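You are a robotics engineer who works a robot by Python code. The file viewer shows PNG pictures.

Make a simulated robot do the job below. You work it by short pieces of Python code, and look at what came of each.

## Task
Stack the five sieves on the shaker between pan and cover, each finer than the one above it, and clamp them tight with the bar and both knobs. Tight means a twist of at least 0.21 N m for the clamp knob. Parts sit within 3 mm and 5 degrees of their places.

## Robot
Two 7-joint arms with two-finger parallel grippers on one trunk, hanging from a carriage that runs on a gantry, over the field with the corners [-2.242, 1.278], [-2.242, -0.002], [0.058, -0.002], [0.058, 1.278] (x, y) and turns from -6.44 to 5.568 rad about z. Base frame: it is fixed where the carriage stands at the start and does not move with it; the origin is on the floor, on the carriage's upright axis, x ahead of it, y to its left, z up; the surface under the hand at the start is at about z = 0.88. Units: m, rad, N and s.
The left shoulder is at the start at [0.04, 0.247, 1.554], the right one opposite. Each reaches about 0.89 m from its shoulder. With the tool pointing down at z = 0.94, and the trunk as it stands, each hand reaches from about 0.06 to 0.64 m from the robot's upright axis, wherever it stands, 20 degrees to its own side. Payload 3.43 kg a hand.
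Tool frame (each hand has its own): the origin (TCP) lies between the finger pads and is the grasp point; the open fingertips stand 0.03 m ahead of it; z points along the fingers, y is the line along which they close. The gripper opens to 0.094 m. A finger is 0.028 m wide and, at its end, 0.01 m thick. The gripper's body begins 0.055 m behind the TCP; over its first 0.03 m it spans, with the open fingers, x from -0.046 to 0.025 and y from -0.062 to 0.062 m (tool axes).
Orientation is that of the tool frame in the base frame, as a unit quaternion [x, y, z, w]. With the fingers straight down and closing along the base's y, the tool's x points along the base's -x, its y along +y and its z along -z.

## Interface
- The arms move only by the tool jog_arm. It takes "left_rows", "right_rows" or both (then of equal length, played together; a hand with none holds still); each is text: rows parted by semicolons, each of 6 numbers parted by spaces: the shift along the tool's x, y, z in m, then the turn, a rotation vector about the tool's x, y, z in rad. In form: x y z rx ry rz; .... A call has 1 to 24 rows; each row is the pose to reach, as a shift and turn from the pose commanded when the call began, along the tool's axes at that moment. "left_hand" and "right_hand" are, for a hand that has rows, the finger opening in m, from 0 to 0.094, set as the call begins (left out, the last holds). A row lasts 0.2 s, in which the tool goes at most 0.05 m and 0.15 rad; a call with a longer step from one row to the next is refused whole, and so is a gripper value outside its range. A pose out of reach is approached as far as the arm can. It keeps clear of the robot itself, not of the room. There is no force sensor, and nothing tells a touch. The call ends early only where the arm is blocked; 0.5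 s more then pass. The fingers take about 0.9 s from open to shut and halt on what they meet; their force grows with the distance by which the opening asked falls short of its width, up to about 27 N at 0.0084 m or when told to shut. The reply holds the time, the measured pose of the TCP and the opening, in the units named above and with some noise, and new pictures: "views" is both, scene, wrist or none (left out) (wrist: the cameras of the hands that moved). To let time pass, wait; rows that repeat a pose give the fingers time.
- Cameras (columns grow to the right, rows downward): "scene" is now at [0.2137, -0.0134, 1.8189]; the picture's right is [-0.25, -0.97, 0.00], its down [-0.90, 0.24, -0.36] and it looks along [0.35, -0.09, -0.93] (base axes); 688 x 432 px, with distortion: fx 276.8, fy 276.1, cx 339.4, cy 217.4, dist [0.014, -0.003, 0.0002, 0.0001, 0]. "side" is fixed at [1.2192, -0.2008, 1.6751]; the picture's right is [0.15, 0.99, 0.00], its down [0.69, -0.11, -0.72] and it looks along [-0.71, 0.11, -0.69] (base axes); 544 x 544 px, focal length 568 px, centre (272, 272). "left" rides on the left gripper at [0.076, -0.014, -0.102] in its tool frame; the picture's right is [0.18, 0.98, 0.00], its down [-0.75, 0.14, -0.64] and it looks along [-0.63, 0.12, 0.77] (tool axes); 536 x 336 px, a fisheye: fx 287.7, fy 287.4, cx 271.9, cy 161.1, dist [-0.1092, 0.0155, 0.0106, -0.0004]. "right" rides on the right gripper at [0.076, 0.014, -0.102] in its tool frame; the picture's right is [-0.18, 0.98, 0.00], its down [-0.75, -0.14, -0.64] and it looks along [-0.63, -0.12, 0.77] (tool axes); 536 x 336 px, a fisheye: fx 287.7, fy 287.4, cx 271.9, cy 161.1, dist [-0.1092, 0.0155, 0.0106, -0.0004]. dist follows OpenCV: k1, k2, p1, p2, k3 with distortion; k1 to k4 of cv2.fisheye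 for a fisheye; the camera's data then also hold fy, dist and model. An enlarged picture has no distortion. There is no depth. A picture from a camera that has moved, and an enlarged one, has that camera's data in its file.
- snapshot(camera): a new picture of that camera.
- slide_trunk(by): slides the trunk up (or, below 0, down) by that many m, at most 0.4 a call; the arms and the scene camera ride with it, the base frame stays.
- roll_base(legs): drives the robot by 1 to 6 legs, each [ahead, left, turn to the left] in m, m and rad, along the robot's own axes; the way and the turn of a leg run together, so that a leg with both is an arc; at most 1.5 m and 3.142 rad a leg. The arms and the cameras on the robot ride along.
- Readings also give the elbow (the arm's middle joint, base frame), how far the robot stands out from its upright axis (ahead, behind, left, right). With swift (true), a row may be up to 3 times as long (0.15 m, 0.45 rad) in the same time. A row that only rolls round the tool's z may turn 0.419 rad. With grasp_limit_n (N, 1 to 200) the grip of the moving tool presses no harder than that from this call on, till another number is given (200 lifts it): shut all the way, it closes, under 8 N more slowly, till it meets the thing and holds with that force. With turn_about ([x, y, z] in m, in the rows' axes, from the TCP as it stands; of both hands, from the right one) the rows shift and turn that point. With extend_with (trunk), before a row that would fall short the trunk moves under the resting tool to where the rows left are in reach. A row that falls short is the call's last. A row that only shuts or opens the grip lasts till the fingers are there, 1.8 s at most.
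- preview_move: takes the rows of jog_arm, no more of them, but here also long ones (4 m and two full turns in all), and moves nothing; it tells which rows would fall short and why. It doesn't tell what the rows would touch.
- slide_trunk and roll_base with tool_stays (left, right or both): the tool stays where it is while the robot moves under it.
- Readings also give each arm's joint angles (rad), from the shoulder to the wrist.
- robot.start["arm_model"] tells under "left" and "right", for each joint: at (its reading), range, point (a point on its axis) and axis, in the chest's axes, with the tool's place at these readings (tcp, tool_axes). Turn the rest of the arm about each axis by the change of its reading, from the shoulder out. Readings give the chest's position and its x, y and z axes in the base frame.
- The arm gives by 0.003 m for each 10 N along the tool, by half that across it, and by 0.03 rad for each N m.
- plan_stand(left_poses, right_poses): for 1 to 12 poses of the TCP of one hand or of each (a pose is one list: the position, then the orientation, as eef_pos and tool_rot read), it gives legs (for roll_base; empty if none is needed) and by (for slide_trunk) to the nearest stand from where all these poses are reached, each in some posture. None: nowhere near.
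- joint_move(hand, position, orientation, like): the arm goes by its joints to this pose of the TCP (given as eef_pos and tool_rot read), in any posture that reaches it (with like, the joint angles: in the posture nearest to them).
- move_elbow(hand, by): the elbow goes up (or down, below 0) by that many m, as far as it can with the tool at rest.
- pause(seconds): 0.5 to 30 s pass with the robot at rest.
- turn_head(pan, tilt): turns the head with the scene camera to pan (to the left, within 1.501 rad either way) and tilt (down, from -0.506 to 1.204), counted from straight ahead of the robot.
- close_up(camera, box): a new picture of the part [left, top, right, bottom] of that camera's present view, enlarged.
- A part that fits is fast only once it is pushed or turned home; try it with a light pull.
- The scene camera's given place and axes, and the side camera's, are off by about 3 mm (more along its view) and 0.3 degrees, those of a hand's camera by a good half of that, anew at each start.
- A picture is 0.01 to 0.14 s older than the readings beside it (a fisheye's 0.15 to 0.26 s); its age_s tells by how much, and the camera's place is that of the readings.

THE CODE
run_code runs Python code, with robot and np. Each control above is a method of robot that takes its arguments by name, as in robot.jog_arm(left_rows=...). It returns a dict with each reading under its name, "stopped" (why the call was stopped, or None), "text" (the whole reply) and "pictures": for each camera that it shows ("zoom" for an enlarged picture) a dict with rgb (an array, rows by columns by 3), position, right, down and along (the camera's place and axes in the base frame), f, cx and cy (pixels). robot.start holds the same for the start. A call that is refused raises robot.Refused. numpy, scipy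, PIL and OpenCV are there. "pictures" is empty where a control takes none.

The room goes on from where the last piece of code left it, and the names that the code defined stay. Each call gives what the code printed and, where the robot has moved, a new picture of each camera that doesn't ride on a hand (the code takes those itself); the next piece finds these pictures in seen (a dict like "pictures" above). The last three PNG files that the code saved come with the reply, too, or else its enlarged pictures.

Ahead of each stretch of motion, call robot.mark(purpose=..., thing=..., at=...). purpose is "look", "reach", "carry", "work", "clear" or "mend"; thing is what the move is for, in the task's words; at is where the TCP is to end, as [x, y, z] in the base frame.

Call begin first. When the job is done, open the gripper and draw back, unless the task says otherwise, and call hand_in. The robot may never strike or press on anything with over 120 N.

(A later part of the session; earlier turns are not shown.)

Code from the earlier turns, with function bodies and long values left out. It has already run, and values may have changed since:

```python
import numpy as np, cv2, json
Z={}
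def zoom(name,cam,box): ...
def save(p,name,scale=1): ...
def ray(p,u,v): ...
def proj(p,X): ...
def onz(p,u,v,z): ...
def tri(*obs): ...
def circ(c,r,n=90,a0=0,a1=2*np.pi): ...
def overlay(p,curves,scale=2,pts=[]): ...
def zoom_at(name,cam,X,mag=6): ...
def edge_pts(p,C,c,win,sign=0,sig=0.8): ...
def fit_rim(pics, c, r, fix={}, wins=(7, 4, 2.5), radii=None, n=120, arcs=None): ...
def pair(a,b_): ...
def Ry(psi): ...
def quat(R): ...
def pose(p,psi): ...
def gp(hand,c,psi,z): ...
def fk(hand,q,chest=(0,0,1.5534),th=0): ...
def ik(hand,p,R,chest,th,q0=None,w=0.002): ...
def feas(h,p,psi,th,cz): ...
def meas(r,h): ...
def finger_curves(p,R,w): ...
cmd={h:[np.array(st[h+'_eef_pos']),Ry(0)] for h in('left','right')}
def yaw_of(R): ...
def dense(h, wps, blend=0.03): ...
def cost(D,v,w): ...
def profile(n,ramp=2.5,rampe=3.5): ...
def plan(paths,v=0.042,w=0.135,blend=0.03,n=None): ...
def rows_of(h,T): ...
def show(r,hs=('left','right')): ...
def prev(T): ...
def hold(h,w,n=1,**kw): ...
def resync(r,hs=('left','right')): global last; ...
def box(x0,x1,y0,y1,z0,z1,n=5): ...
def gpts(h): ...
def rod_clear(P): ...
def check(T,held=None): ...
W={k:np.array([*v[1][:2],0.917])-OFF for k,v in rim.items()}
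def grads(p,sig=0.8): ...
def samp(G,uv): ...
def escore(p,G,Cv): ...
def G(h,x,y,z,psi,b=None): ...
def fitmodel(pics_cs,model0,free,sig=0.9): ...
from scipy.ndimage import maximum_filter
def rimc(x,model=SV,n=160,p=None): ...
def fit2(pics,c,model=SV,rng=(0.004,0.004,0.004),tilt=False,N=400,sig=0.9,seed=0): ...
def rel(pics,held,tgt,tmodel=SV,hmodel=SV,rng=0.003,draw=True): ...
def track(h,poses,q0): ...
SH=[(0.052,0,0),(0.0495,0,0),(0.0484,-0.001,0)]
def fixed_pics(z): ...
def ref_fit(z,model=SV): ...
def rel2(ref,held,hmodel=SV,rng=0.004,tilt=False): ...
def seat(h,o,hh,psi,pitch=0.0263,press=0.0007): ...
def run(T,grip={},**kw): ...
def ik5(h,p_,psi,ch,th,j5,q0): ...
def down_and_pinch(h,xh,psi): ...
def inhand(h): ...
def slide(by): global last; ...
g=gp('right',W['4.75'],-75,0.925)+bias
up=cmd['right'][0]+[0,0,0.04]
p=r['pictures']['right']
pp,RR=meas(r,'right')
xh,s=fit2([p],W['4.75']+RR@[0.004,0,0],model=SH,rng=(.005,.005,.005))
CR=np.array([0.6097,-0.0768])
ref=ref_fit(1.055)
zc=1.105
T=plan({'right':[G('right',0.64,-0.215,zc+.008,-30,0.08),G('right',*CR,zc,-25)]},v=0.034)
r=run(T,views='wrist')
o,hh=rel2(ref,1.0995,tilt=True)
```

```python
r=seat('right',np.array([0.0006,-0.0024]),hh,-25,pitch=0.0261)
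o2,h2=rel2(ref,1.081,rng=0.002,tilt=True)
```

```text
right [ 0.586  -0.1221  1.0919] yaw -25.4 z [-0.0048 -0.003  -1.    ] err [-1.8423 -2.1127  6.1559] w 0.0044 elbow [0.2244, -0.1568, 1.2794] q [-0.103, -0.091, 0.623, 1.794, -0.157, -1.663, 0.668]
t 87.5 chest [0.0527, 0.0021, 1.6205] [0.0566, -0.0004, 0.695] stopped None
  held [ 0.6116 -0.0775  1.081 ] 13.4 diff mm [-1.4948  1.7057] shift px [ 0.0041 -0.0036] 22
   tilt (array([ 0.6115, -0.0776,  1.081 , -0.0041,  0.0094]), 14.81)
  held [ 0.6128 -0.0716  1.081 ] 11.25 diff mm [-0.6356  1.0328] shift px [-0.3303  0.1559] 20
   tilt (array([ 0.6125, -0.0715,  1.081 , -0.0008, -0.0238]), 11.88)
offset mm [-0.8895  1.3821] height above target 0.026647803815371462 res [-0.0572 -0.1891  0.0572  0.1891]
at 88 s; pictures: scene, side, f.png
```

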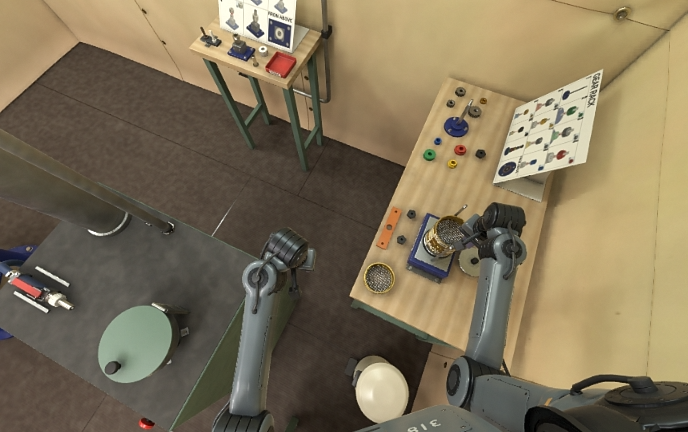

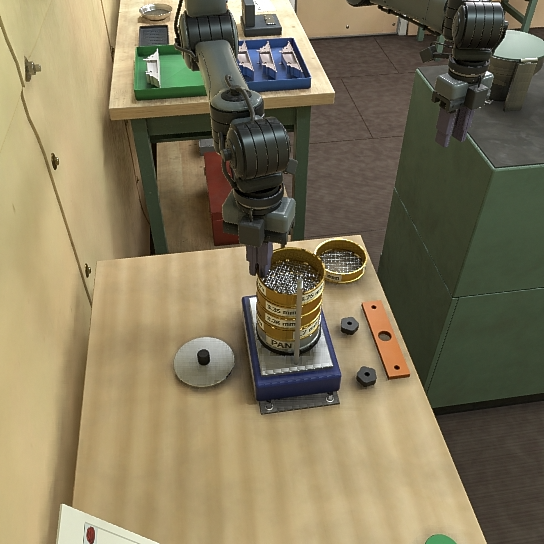

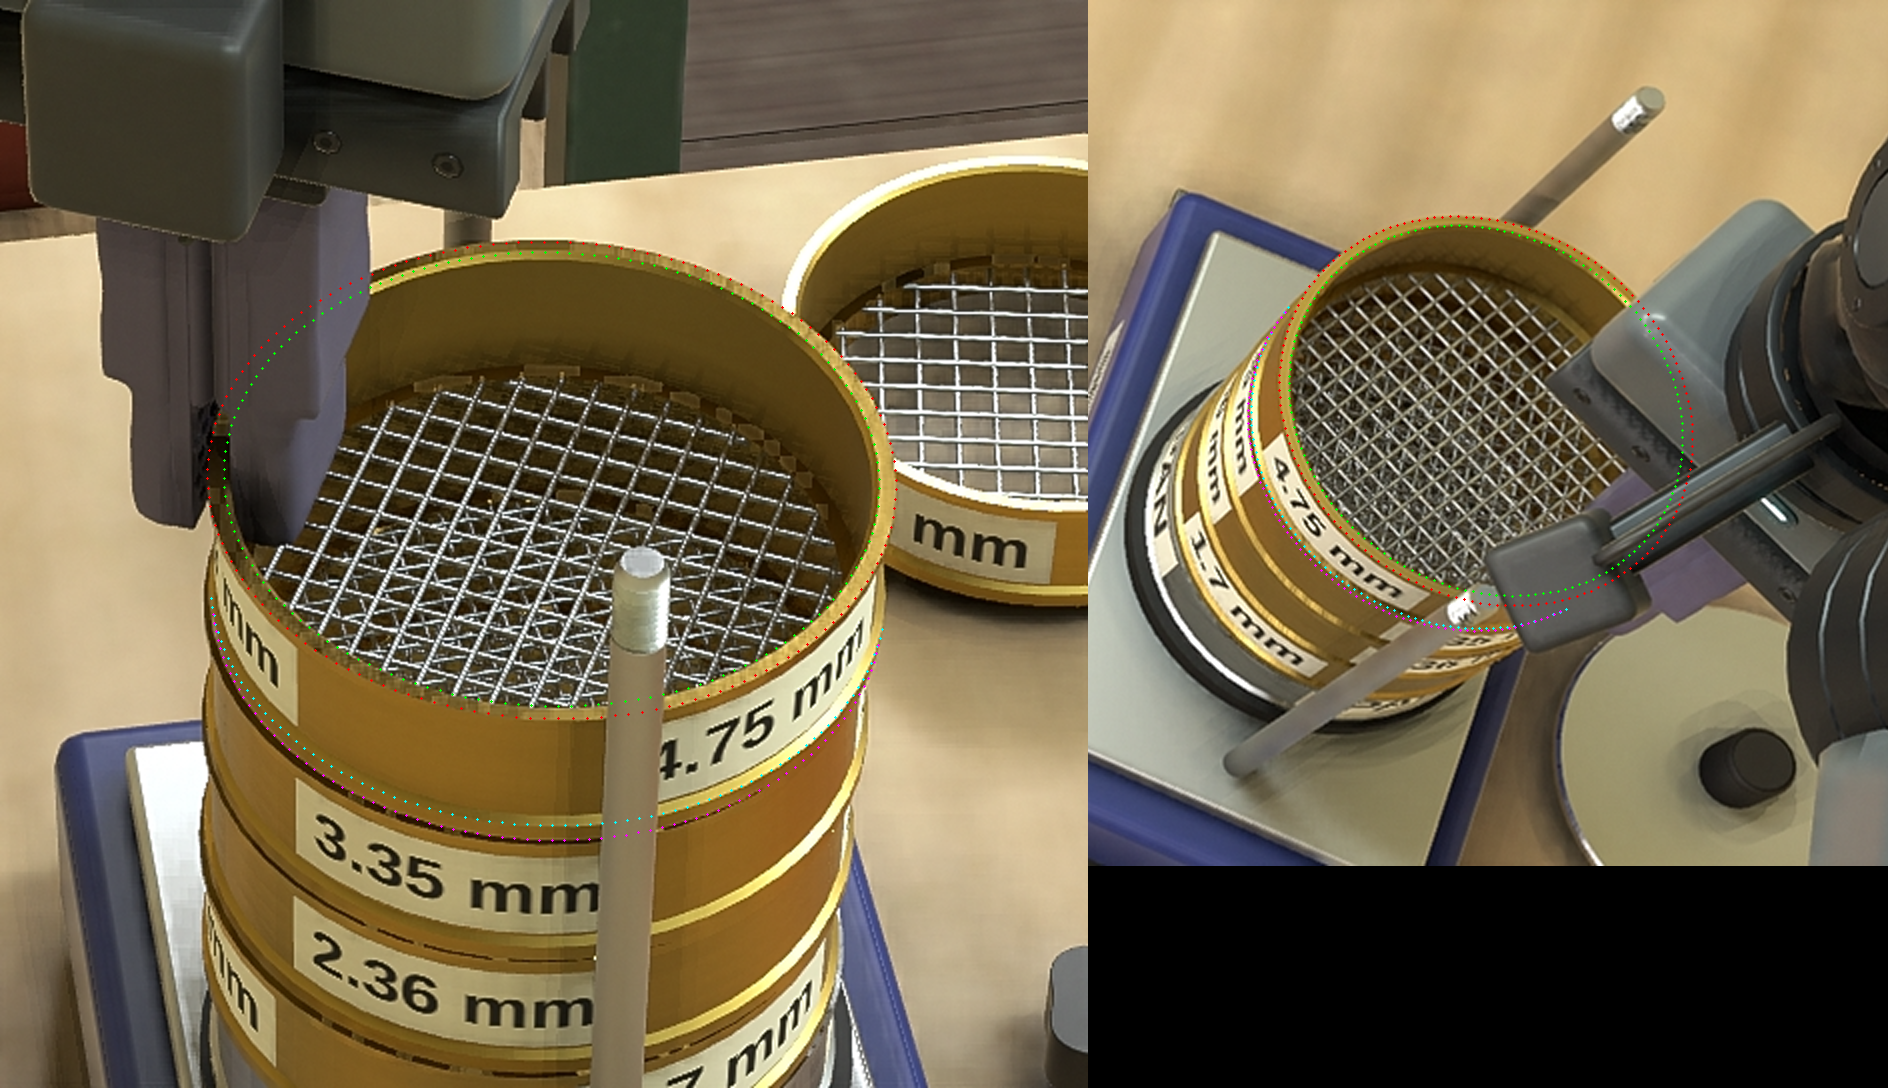

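```python
cv_=Z['s_cover'];cc=Z['c_ring']
DISC=[(0.052,0,0),(0.052,-0.003,1)]
xc,s=fit2([cv_,cc],[0.6182,-0.2241,0.893],model=DISC,rng=(.003,.003,.004));print(xc,s)
xs,s=fit2([cv_],xc,model=DISC,rng=(.002,.002,0));print(xs,s)
G_=grads(cv_,0.8)
rr=np.arange(0.007,0.0131,0.00025);zz=np.arange(0.03,-0.003,-0.00025)
M=np.array([[escore(cv_,G_,circ(xs+[0,0,z_],r_,60)) for r_ in rr] for z_ in zz])
pk=np.argwhere((M==maximum_filter(M,5)));pk=sorted(pk,key=lambda t:-M[tuple(t)])[:5]
for i,j in pk: print('r %.4f dz %.4f s %.1f'%(rr[j],zz[i],M[i,j]))
save(overlay(cv_,rimc(xs,DISC,p=cv_)+[circ(xs+[0,0,0.022],0.009,30),circ(xs,0.01,30)],2),'f')
```

```text
[ 0.6192 -0.2246  0.8959] 7.86
[ 0.6192 -0.2247  0.8959] 6.99
r 0.0085 dz 0.0212 s 4.2
r 0.0100 dz 0.0192 s 3.9
r 0.0105 dz 0.0012 s 3.4
r 0.0105 dz 0.0067 s 2.0
r 0.0105 dz 0.0130 s 2.0
at 88 s; pictures: f.png
```

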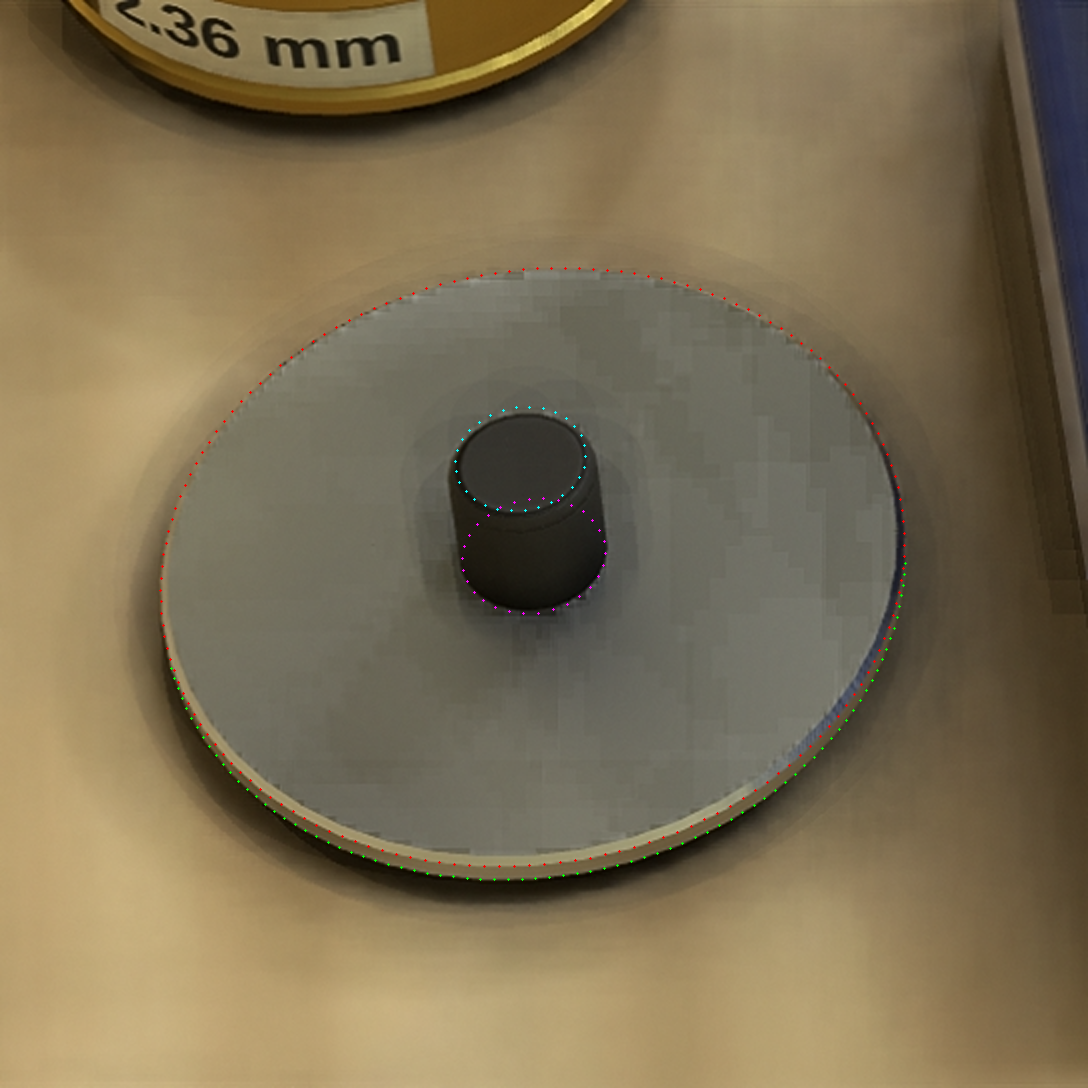

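```python
cmd['right'][0]=cmd['right'][0]+[-0.0015,-0.0018,0.0048]
robot.mark(purpose='clear',thing='4.75 mm sieve',at=[float(v) for v in cmd['right'][0]+[0,0,0.042]])
hold('right',0.024,quiet=True)
g=np.array([0.615,-0.223,0.925])
robot.mark(purpose='reach',thing='cover',at=[float(v) for v in g])
up=cmd['right'][0]+[0,0,0.042]
T=plan({'right':[(up,-25,0.014),(np.array([0.605,-0.215,1.125]),-20,0.045),(g+[0,0,0.03],-15)]},v=0.04);check(T);print(T['right'][:7])
r=run(T,{'right':0.04},views='wrist')
p=r['pictures']['right'];pp,RR=meas(r,'right')
xh,s=fit2([p],np.array([0.615,-0.223,0.891])+RR@[0.004,0,0],model=[(0.052,0,0)],rng=(.005,.005,.004));print(xh,s,RR.T@(xh-pp))
save(overlay(p,rimc(xh,DISC)+[circ(xh+[0,0,0.0192],0.01,30)],2),'w')
ref=ref_fit(1.081)
print(fit2([ref[0][0]],ref[1][0],rng=(.001,.001,0),tilt=True))
save(pair(overlay(ref[0][0],rimc(ref[1][0],p=ref[0][0]),2),overlay(ref[0][1],rimc(ref[1][1],p=ref[0][1]),2)[:,300:1100]),'f')
```

```text
right gripper-rod 0.041
[[  0.5863  -0.1218   1.0977 -25.    ]
 [  0.5863  -0.1218   1.119  -24.9996]
 [  0.5918  -0.149    1.1303 -23.5415]
 [  0.5988  -0.1836   1.1265 -21.6549]
 [  0.6051  -0.2107   1.106  -19.707 ]
 [  0.6081  -0.2175   1.0716 -18.429 ]
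 [  0.6102  -0.2192   1.0361 -17.3854]]
right [ 0.6148 -0.2213  0.9559] yaw -15.4 z [-0.0025 -0.0037 -1.    ] err [-0.2  1.7  0.9] w 0.0396 elbow [0.2845, -0.1933, 1.287] q [-0.026, 0.082, 0.806, 1.22, -0.236, -1.255, 0.384]
t 91.0 chest [0.0525, 0.0023, 1.6224] [0.0566, -0.0004, 0.695] stopped None
[ 0.6107 -0.2241  0.8903] 4.07 [ 0.0031 -0.0035  0.0656]
ref [(array([ 0.6118, -0.078 ,  1.081 ]), 16.39), (array([ 0.6118, -0.0715,  1.081 ]), 13.84)] [0.2261 0.1274 1.8868]
(array([ 0.6119, -0.078 ,  1.081 , -0.0023, -0.0015]), 16.49)
at 91 s; pictures: scene, side, w.png, f.png
```

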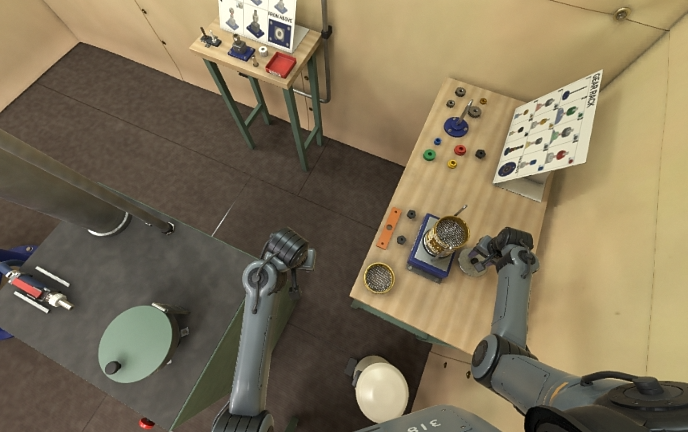

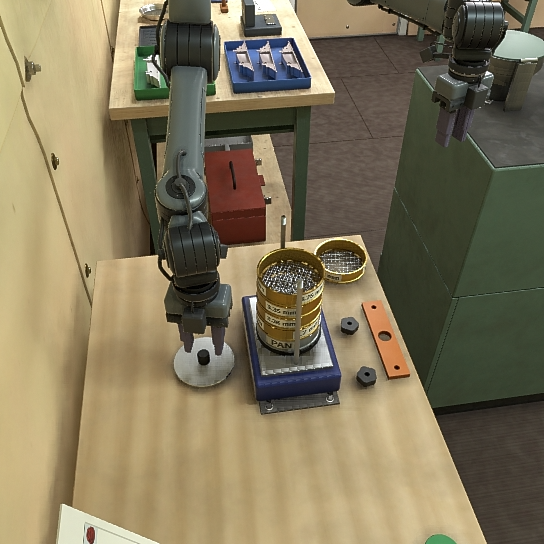

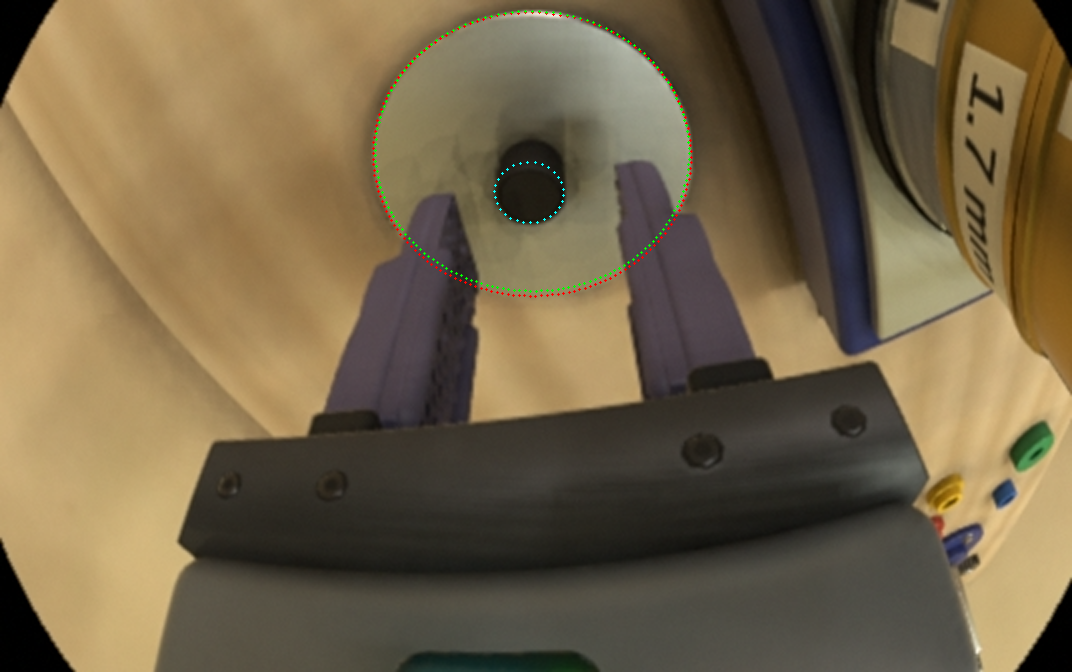

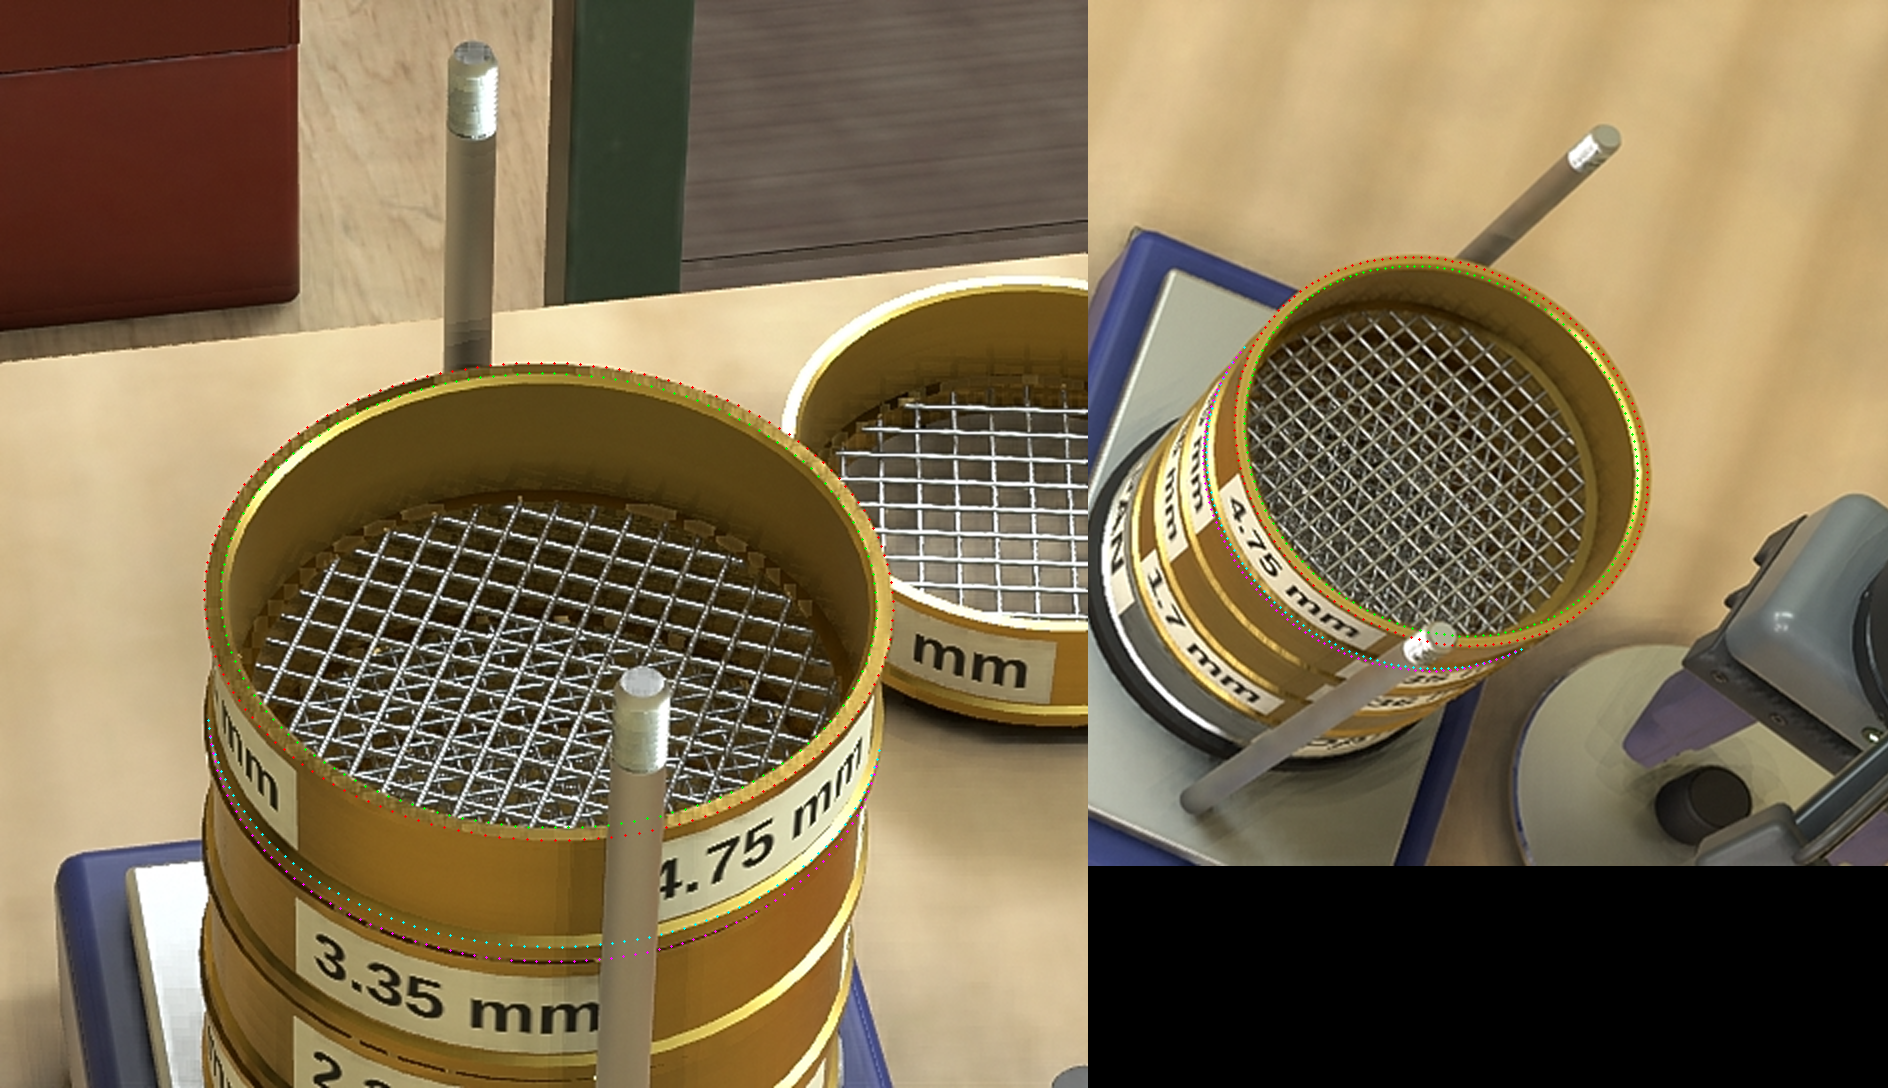

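```python
d=RR@np.array([-0.0005,-0.0037,0.0315]);g=cmd['right'][0]+d;print(g)
run(plan({'right':[(g,-15)]},v=0.018),quiet=True)
r=hold('right',0.0)
robot.mark(purpose='carry',thing='cover',at=[0.61,-0.077,1.142])
r=run(plan({'right':[(g+[0,0,0.13],-15)]},v=0.028),views='wrist')
assert r['right_gripper_width']>0.012
p=r['pictures']['right'];pp,RR=meas(r,'right')
xh,s=fit2([p],pp+RR@[0.004,0,0.034],model=[(0.052,0,0)],rng=(.003,.003,.003),tilt=True);print(xh,s,RR.T@(xh[:3]-pp))
save(overlay(p,rimc(xh,DISC),2),'w')
g=gp('left',W['6.3'],-5,0.925)
robot.mark(purpose='reach',thing='6.3 mm sieve',at=[float(v) for v in g])
r=robot.roll_base(legs=[[0,0,-0.72]],tool_stays='right');show(r);resync(r);print(r['text'][-120:])
```

```text
[ 0.6144 -0.2268  0.9235]
right [ 0.6152 -0.2255  0.9233] yaw -15.3 z [-0.0025 -0.0037 -1.    ] err [ 0.7799  1.3163 -0.2152] w 0.02 elbow [0.2986, -0.1989, 1.2902] q [-0.002, 0.124, 0.785, 1.07, -0.211, -1.15, 0.372]
t 92.9 chest [0.0525, 0.0023, 1.6224] [0.0566, -0.0004, 0.695] stopped None
right [ 0.6157 -0.2254  1.0551] yaw -15.3 z [-0.0025 -0.0037 -1.    ] err [1.2799 1.4163 1.5848] w 0.02 elbow [0.2594, -0.1669, 1.2814] q [-0.024, -0.019, 0.922, 1.585, -0.309, -1.555, 0.354]
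t 95.0 chest [0.0525, 0.0023, 1.6224] [0.0566, -0.0004, 0.695] stopped None
[ 0.6117 -0.2239  1.022   0.0106 -0.0017] 3.69 [0.0042 0.0005 0.0331]
left [0.4381 0.0457 1.1214] yaw -22.1 z [ 0.0047  0.0032 -1.    ] err [ 124.8 -242.7    1.4] w 0.0315 elbow [0.1264, 0.202, 1.2831] q [-0.01, -0.098, -0.326, 1.703, -0.583, -1.752, 0.541]
right [ 0.6145 -0.2268  1.0542] yaw -15.5 z [-0.0062 -0.0012 -1.    ] err [0.0799 0.0163 0.6848] w 0.02 elbow [0.2687, -0.2491, 1.3352] q [0.459, 0.002, -0.061, 0.958, -0.185, -1.419, 0.483]
t 101.3 chest [0.0525, 0.0024, 1.6224] [0.051, 0.0034, -0.028] stopped None
224]
chest axes: [[0.9997, -0.0242, 0.0], [0.0242, 0.9997, 0.0001], [0.0, -0.0001, 1.0]]
head pan, tilt: [-0.258, 1.204]
at 101 s; pictures: scene, side, w.png
```

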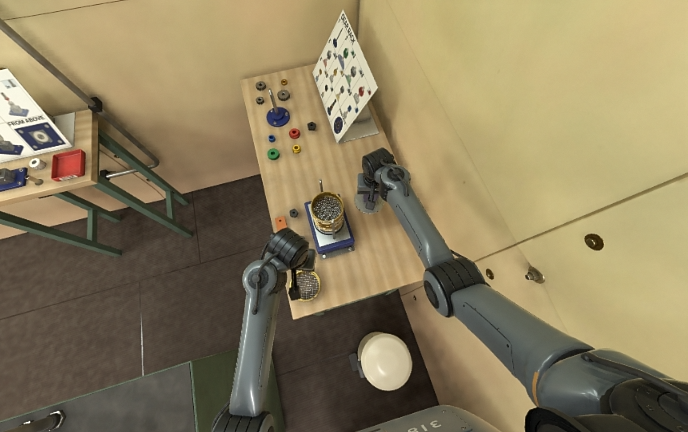

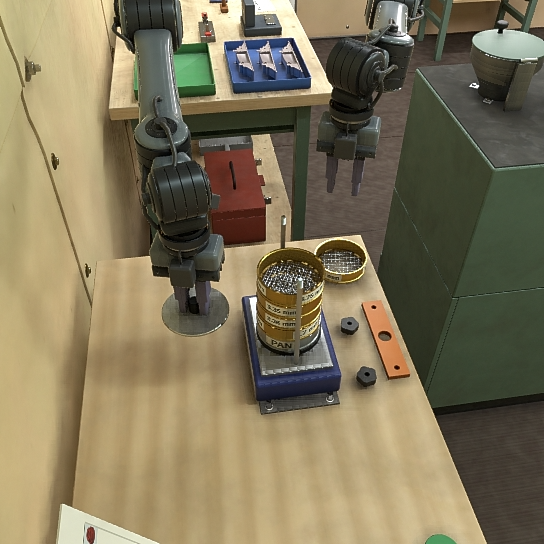

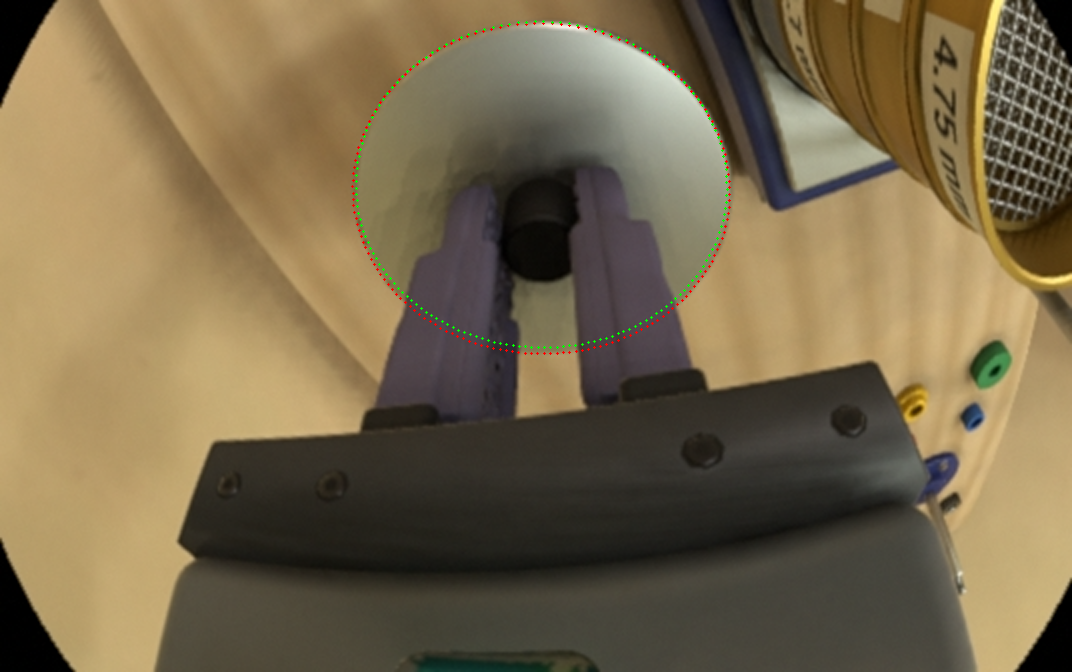

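```python
T=plan({'left':[(g+[0,0,0.07],-5,0.035),(g+[0,0,0.03],-5)]},v=0.04);check(T)
r=run(T,views='wrist')
p=r['pictures']['left'];pp,RR=meas(r,'left')
xh,s=fit2([p],W['6.3'],model=SH,rng=(.005,.005,.005));print(xh,s,RR.T@(xh-pp))
save(overlay(p,rimc(xh,SH),2),'w')
```

```text
left gripper-rod 0.117
left [0.4198 0.1115 0.9543] yaw -4.9 z [-0.002   0.0001 -1.    ] err [ 0.9726 -1.1948 -0.7   ] w 0.0315 elbow [0.1329, 0.2706, 1.2862] q [0.009, 0.117, -0.445, 1.309, -0.349, -1.25, 0.716]
t 103.3 chest [0.0525, 0.0023, 1.6224] [0.051, 0.0034, -0.028] stopped None
[0.4131 0.0624 0.9124] 12.22 [ 0.0024 -0.0495  0.0419]
at 103 s; pictures: scene, side, w.png
```

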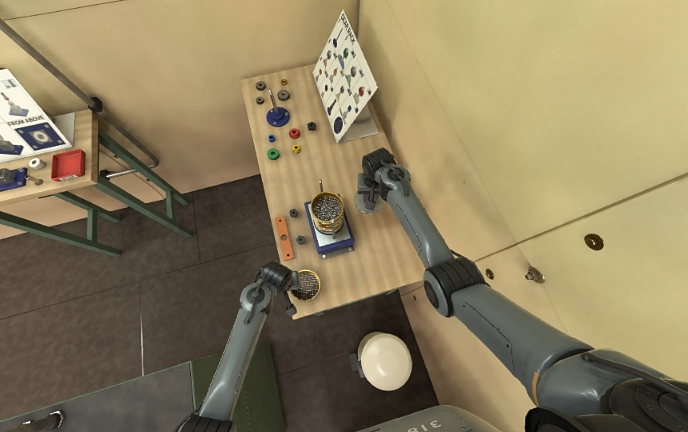

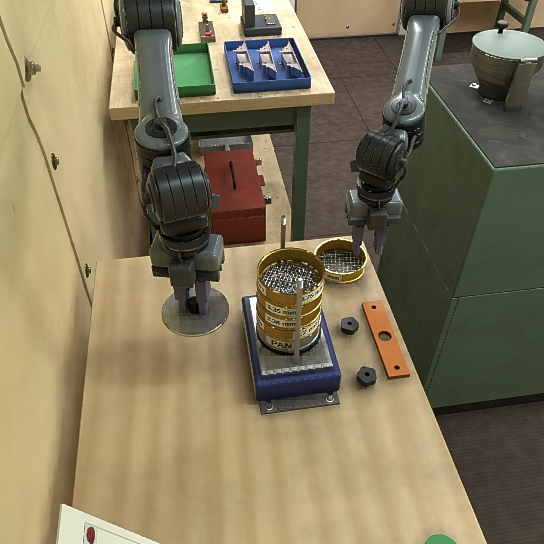

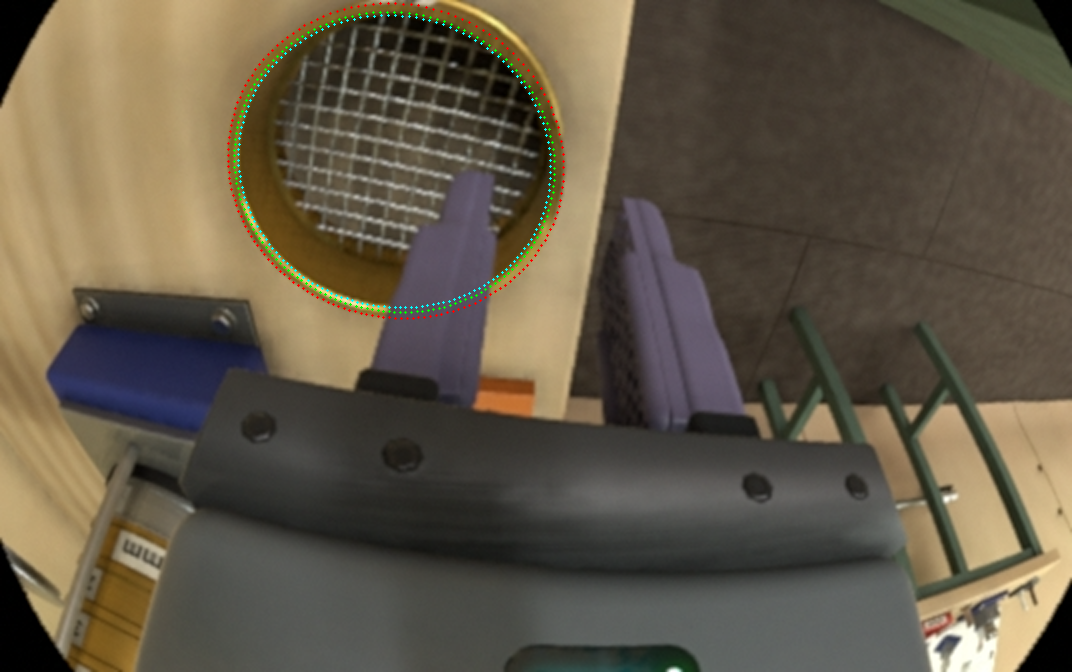

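```python
ref=ref_fit(1.081)
r=down_and_pinch('left',xh,-5)
assert 0.0035<r['left_gripper_width']<0.006
CL=np.array([0.6092,-0.0760]);zc=1.133
robot.mark(purpose='carry',thing='6.3 mm sieve',at=[float(v) for v in gp('left',CL,-5,1.115)])
c0=cmd['left'][0]
_profile=profile
profile=lambda n:_profile(n,4.0,4.5)
T=plan({'left':[(c0+[0,0,0.07],-5,0.05),G('left',0.60,0.06,zc+.01,-5,0.075),G('left',*CL,zc,-5)]},v=0.036)
check(T,'left');print(T['left'][:,:3].T)
r=run(T,views='wrist')
o,hh=rel2(ref,1.125,tilt=True)
```

```text
ref [(array([ 0.6118, -0.078 ,  1.081 ]), 15.27), (array([ 0.6107, -0.0767,  1.081 ]), 16.22)] [ 0.2666 -0.0185  1.8868]
to [0.4167 0.1128 0.9243] [-0.0022  0.0001 -0.0307]
left [0.4168 0.113  0.9243] yaw -4.9 z [-0.002   0.0001 -1.    ] err [0.1269 0.2475 0.0221] w 0.0046 elbow [0.1448, 0.2713, 1.2835] q [0.044, 0.117, -0.487, 1.183, -0.305, -1.154, 0.703]
t 105.5 chest [0.0525, 0.0023, 1.6224] [0.051, 0.0034, -0.028] stopped None
left gripper-rod 0.053 sieve-rod 0.013
[[ 0.4167  0.4167  0.4168  0.4262  0.449   0.4764  0.5039  0.5315  0.5591
   0.5856  0.6037  0.6094  0.6112  0.6125  0.6133  0.6136]
 [ 0.1128  0.1128  0.1128  0.1126  0.1123  0.1119  0.1115  0.1111  0.1097
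   0.0982  0.0709  0.0363  0.0091 -0.0103 -0.022  -0.0259]
 [ 0.9287  0.9419  0.9638  0.9929  1.0195  1.0416  1.0634  1.0853  1.107
   1.1266  1.1374  1.1376  1.1356  1.1341  1.1333  1.133 ]]
left [ 0.6119 -0.0257  1.1338] yaw -5.0 z [-0.0018  0.0041 -1.    ] err [-1.6839  0.1914  0.8   ] w 0.0045 elbow [0.3042, 0.1479, 1.3683] q [0.586, -0.241, -0.363, 0.909, -0.286, -1.541, 0.656]
t 109.1 chest [0.0524, 0.0024, 1.6224] [0.051, 0.0034, -0.028] stopped None
  held [ 0.6131 -0.0766  1.125 ] 13.14 diff mm [1.3016 1.4055] shift px [-0.0043 -0.0486] 34
   tilt (array([ 0.6131, -0.0767,  1.125 ,  0.0059, -0.0003]), 13.35)
  held [ 0.6109 -0.0753  1.125 ] 9.73 diff mm [0.2267 1.3827] shift px [-0.1111 -0.4542] 26
   tilt (array([ 0.6109, -0.0753,  1.125 ,  0.007 ,  0.0071]), 9.77)
offset mm [0.5484 1.4443] height above target 0.043335842131514424 res [-0.0215 -0.1111  0.0215  0.1111]
at 109 s; pictures: scene, side, f.png
```

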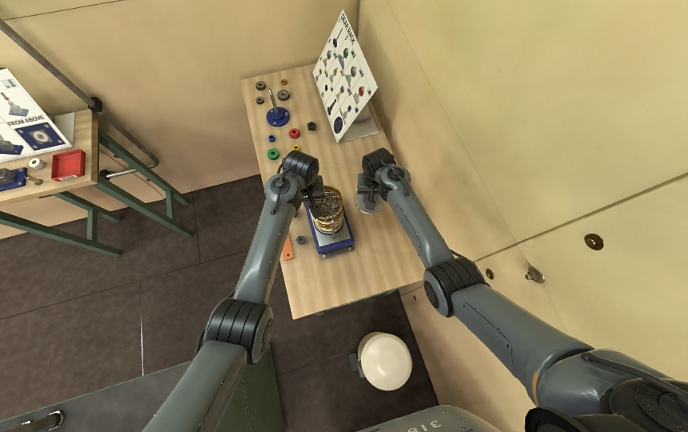

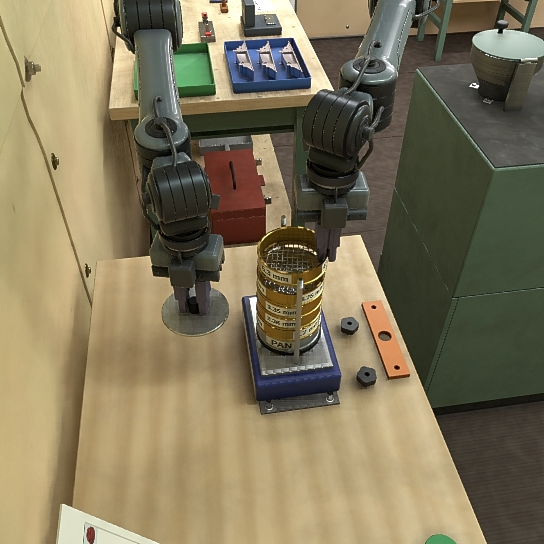

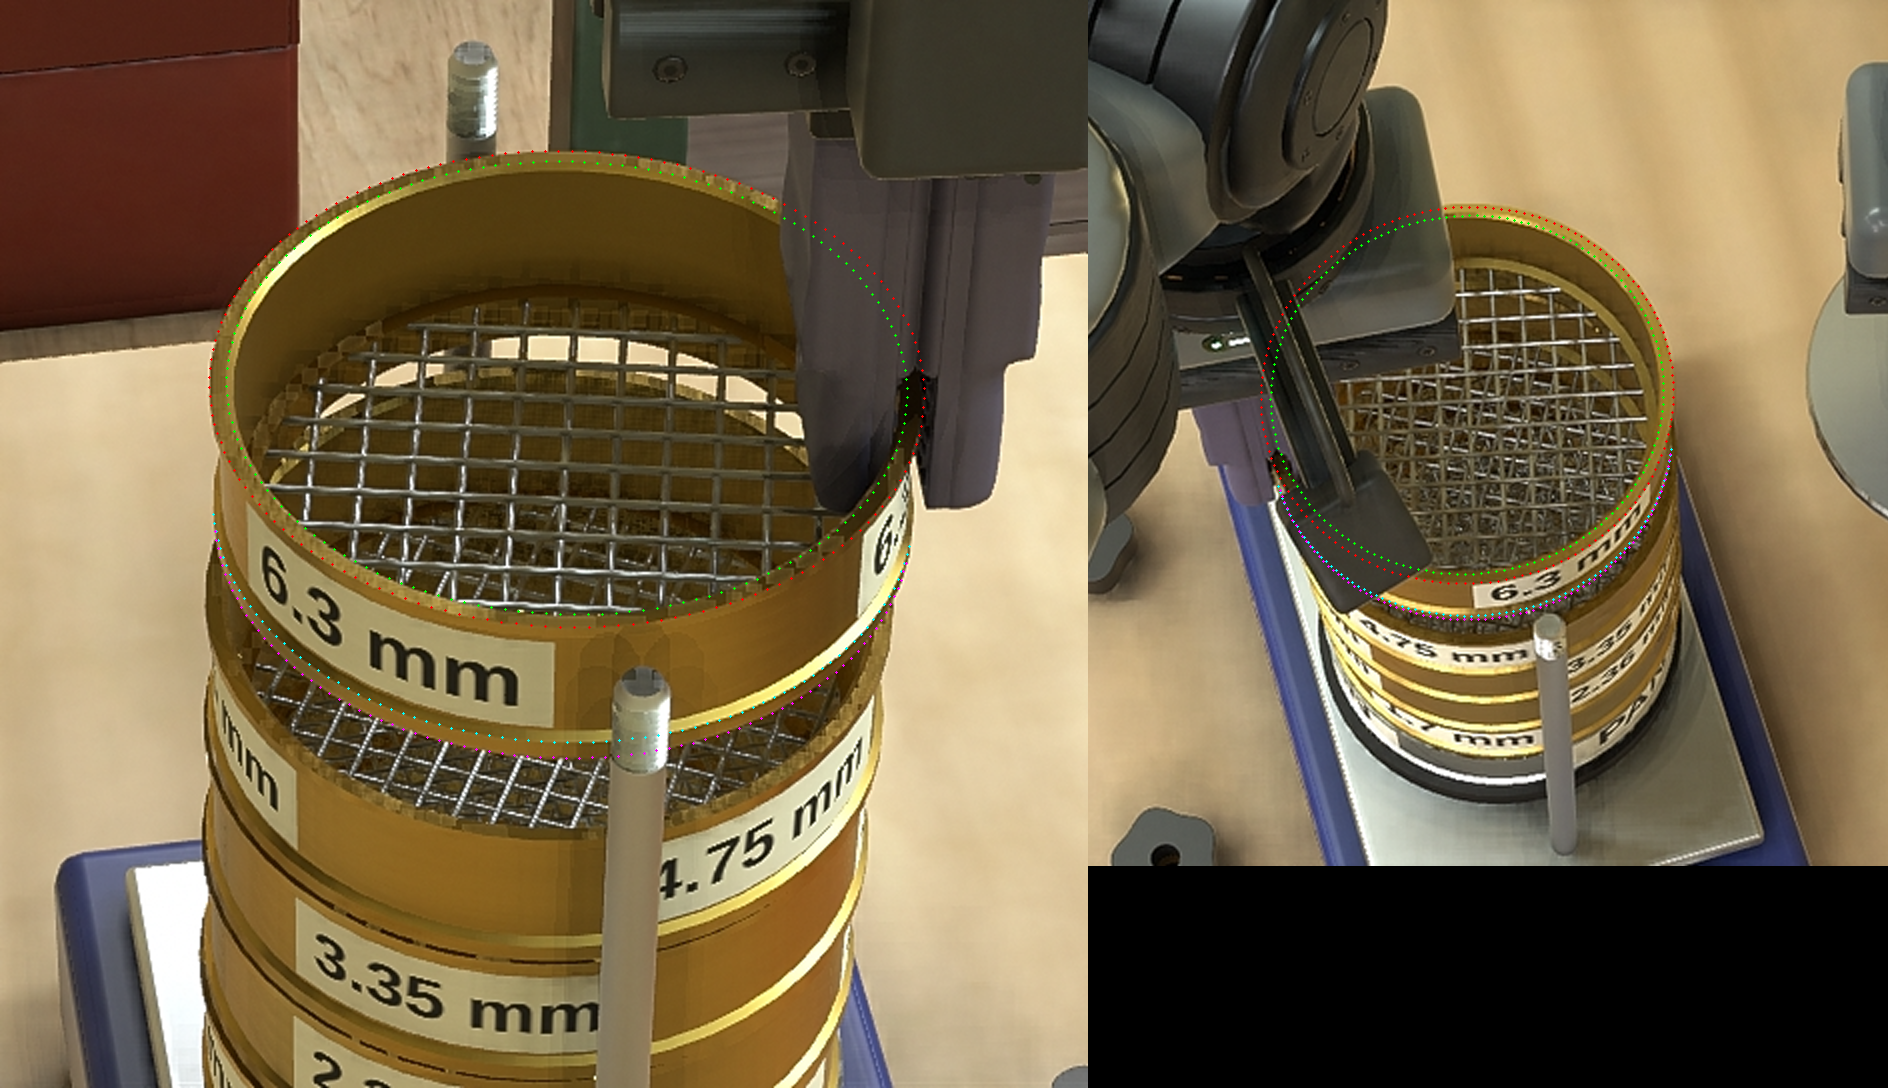

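```python
profile=_profile
r=seat('left',np.array([0.0001,0.001]),hh,-5,pitch=0.0261)
o2,h2=rel2(ref,1.107,rng=0.002,tilt=True)
```

```text
left [ 0.6151 -0.0278  1.1137] yaw -5.0 z [-0.002   0.0001 -1.    ] err [ 1.6161 -0.9086 -1.3642] w 0.0045 elbow [0.3111, 0.145, 1.3711] q [0.607, -0.243, -0.375, 0.827, -0.271, -1.473, 0.648]
t 110.4 chest [0.0525, 0.0023, 1.6224] [0.051, 0.0034, -0.028] stopped None
  held [ 0.6121 -0.0776  1.107 ] 11.77 diff mm [0.2645 0.3968] shift px [-1.6398  5.6139] 11
   tilt (array([ 0.6121, -0.0775,  1.107 ,  0.0003,  0.0033]), 11.95)
  held [ 0.6121 -0.0768  1.107 ] 9.98 diff mm [ 1.4701 -0.1007] shift px [-0.0253  0.0279] 18
   tilt (array([ 0.6121, -0.0769,  1.107 , -0.0052,  0.0229]), 10.32)
offset mm [1.127  0.0891] height above target 0.02683012634512849 res [-0.0246 -0.1277  0.0246  0.1277]
at 110 s; pictures: scene, side, f.png
```

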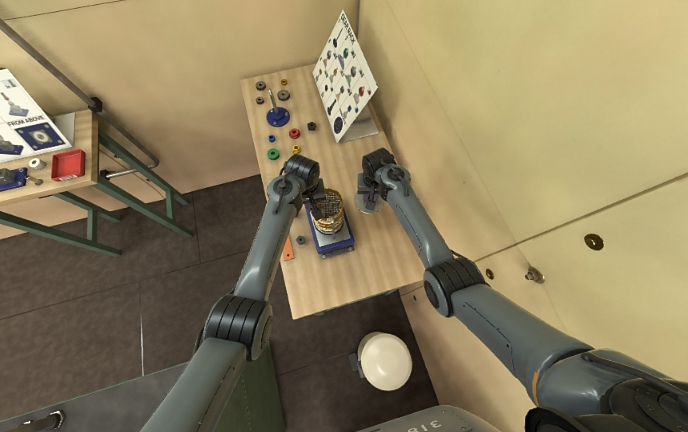

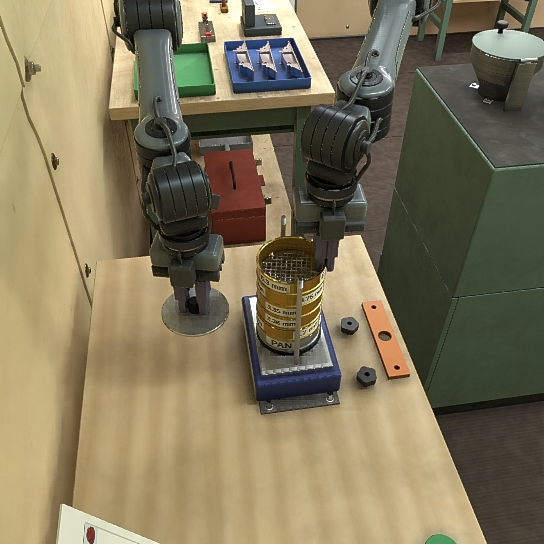

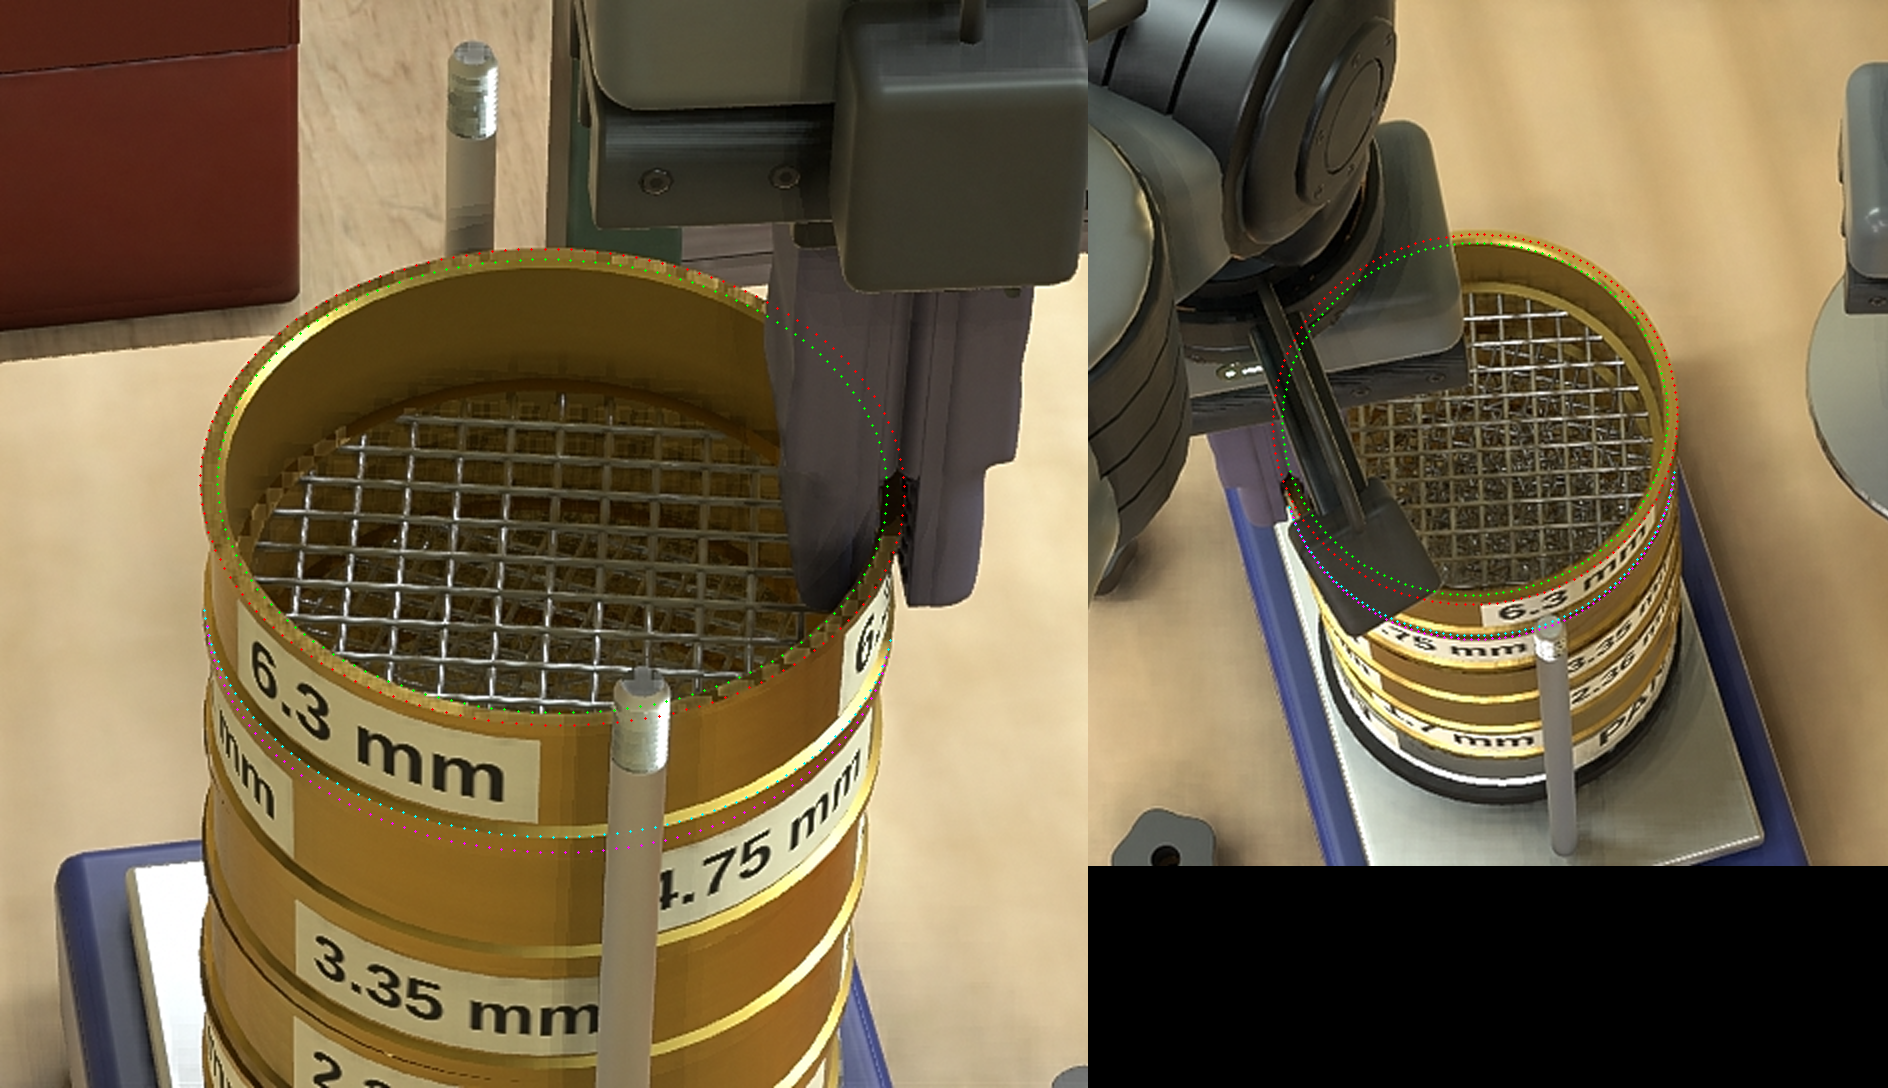

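```python
robot.mark(purpose='clear',thing='6.3 mm sieve',at=[float(v) for v in cmd['left'][0]+[0,0,0.042]])
hold('left',0.024,quiet=True)
ref=ref_fit(1.107)
zc=1.159;CC=np.array([0.6098,-0.0775])
robot.mark(purpose='carry',thing='cover',at=[float(CC[0]),float(CC[1]),1.142])
up=cmd['left'][0]+[0,0,0.044]
profile=lambda n:_profile(n,2.5,4.5)
T=plan({'left':[(up,-5,0.014),(np.array([0.61,0.085,1.155]),0,0.05),(np.array([0.609,0.097,1.04]),0)],
        'right':[(np.array([0.611,-0.215,zc+0.008]),-15,0.06),(np.r_[CC,zc],-15)]},v=0.036)
profile=_profile
check(T);print(np.c_[T['left'][:,:3],T['right'][:,:3]]);prev(T)
```

```text
ref [(array([ 0.6145, -0.0785,  1.107 ]), 13.49), (array([ 0.6121, -0.0768,  1.107 ]), 10.16)] [ 0.2666 -0.0185  1.8868]
left gripper-rod 0.053
right gripper-rod 0.043
[[ 0.6135 -0.0269  1.1217  0.6143 -0.2262  1.0602]
 [ 0.6135 -0.0269  1.1415  0.6137 -0.2243  1.0784]
 [ 0.6128 -0.006   1.1583  0.6128 -0.2211  1.1086]
 [ 0.6118  0.027   1.1571  0.6119 -0.2132  1.1377]
 [ 0.6108  0.0594  1.1521  0.611  -0.1915  1.1581]
 [ 0.6099  0.0833  1.1303  0.6105 -0.1618  1.1637]
 [ 0.6095  0.0909  1.0984  0.6103 -0.1315  1.1621]
 [ 0.6093  0.0936  1.0728  0.6101 -0.1079  1.1608]
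 [ 0.6091  0.0955  1.0546  0.6099 -0.091   1.1598]
 [ 0.609   0.0966  1.0436  0.6098 -0.0809  1.1592]
 [ 0.609   0.097   1.04    0.6098 -0.0775  1.159 ]]
{'left': 11, 'right': 11} every row is in reach
at 111 s; pictures: scene, side, 326_zoom.png, 328_zoom.png
```

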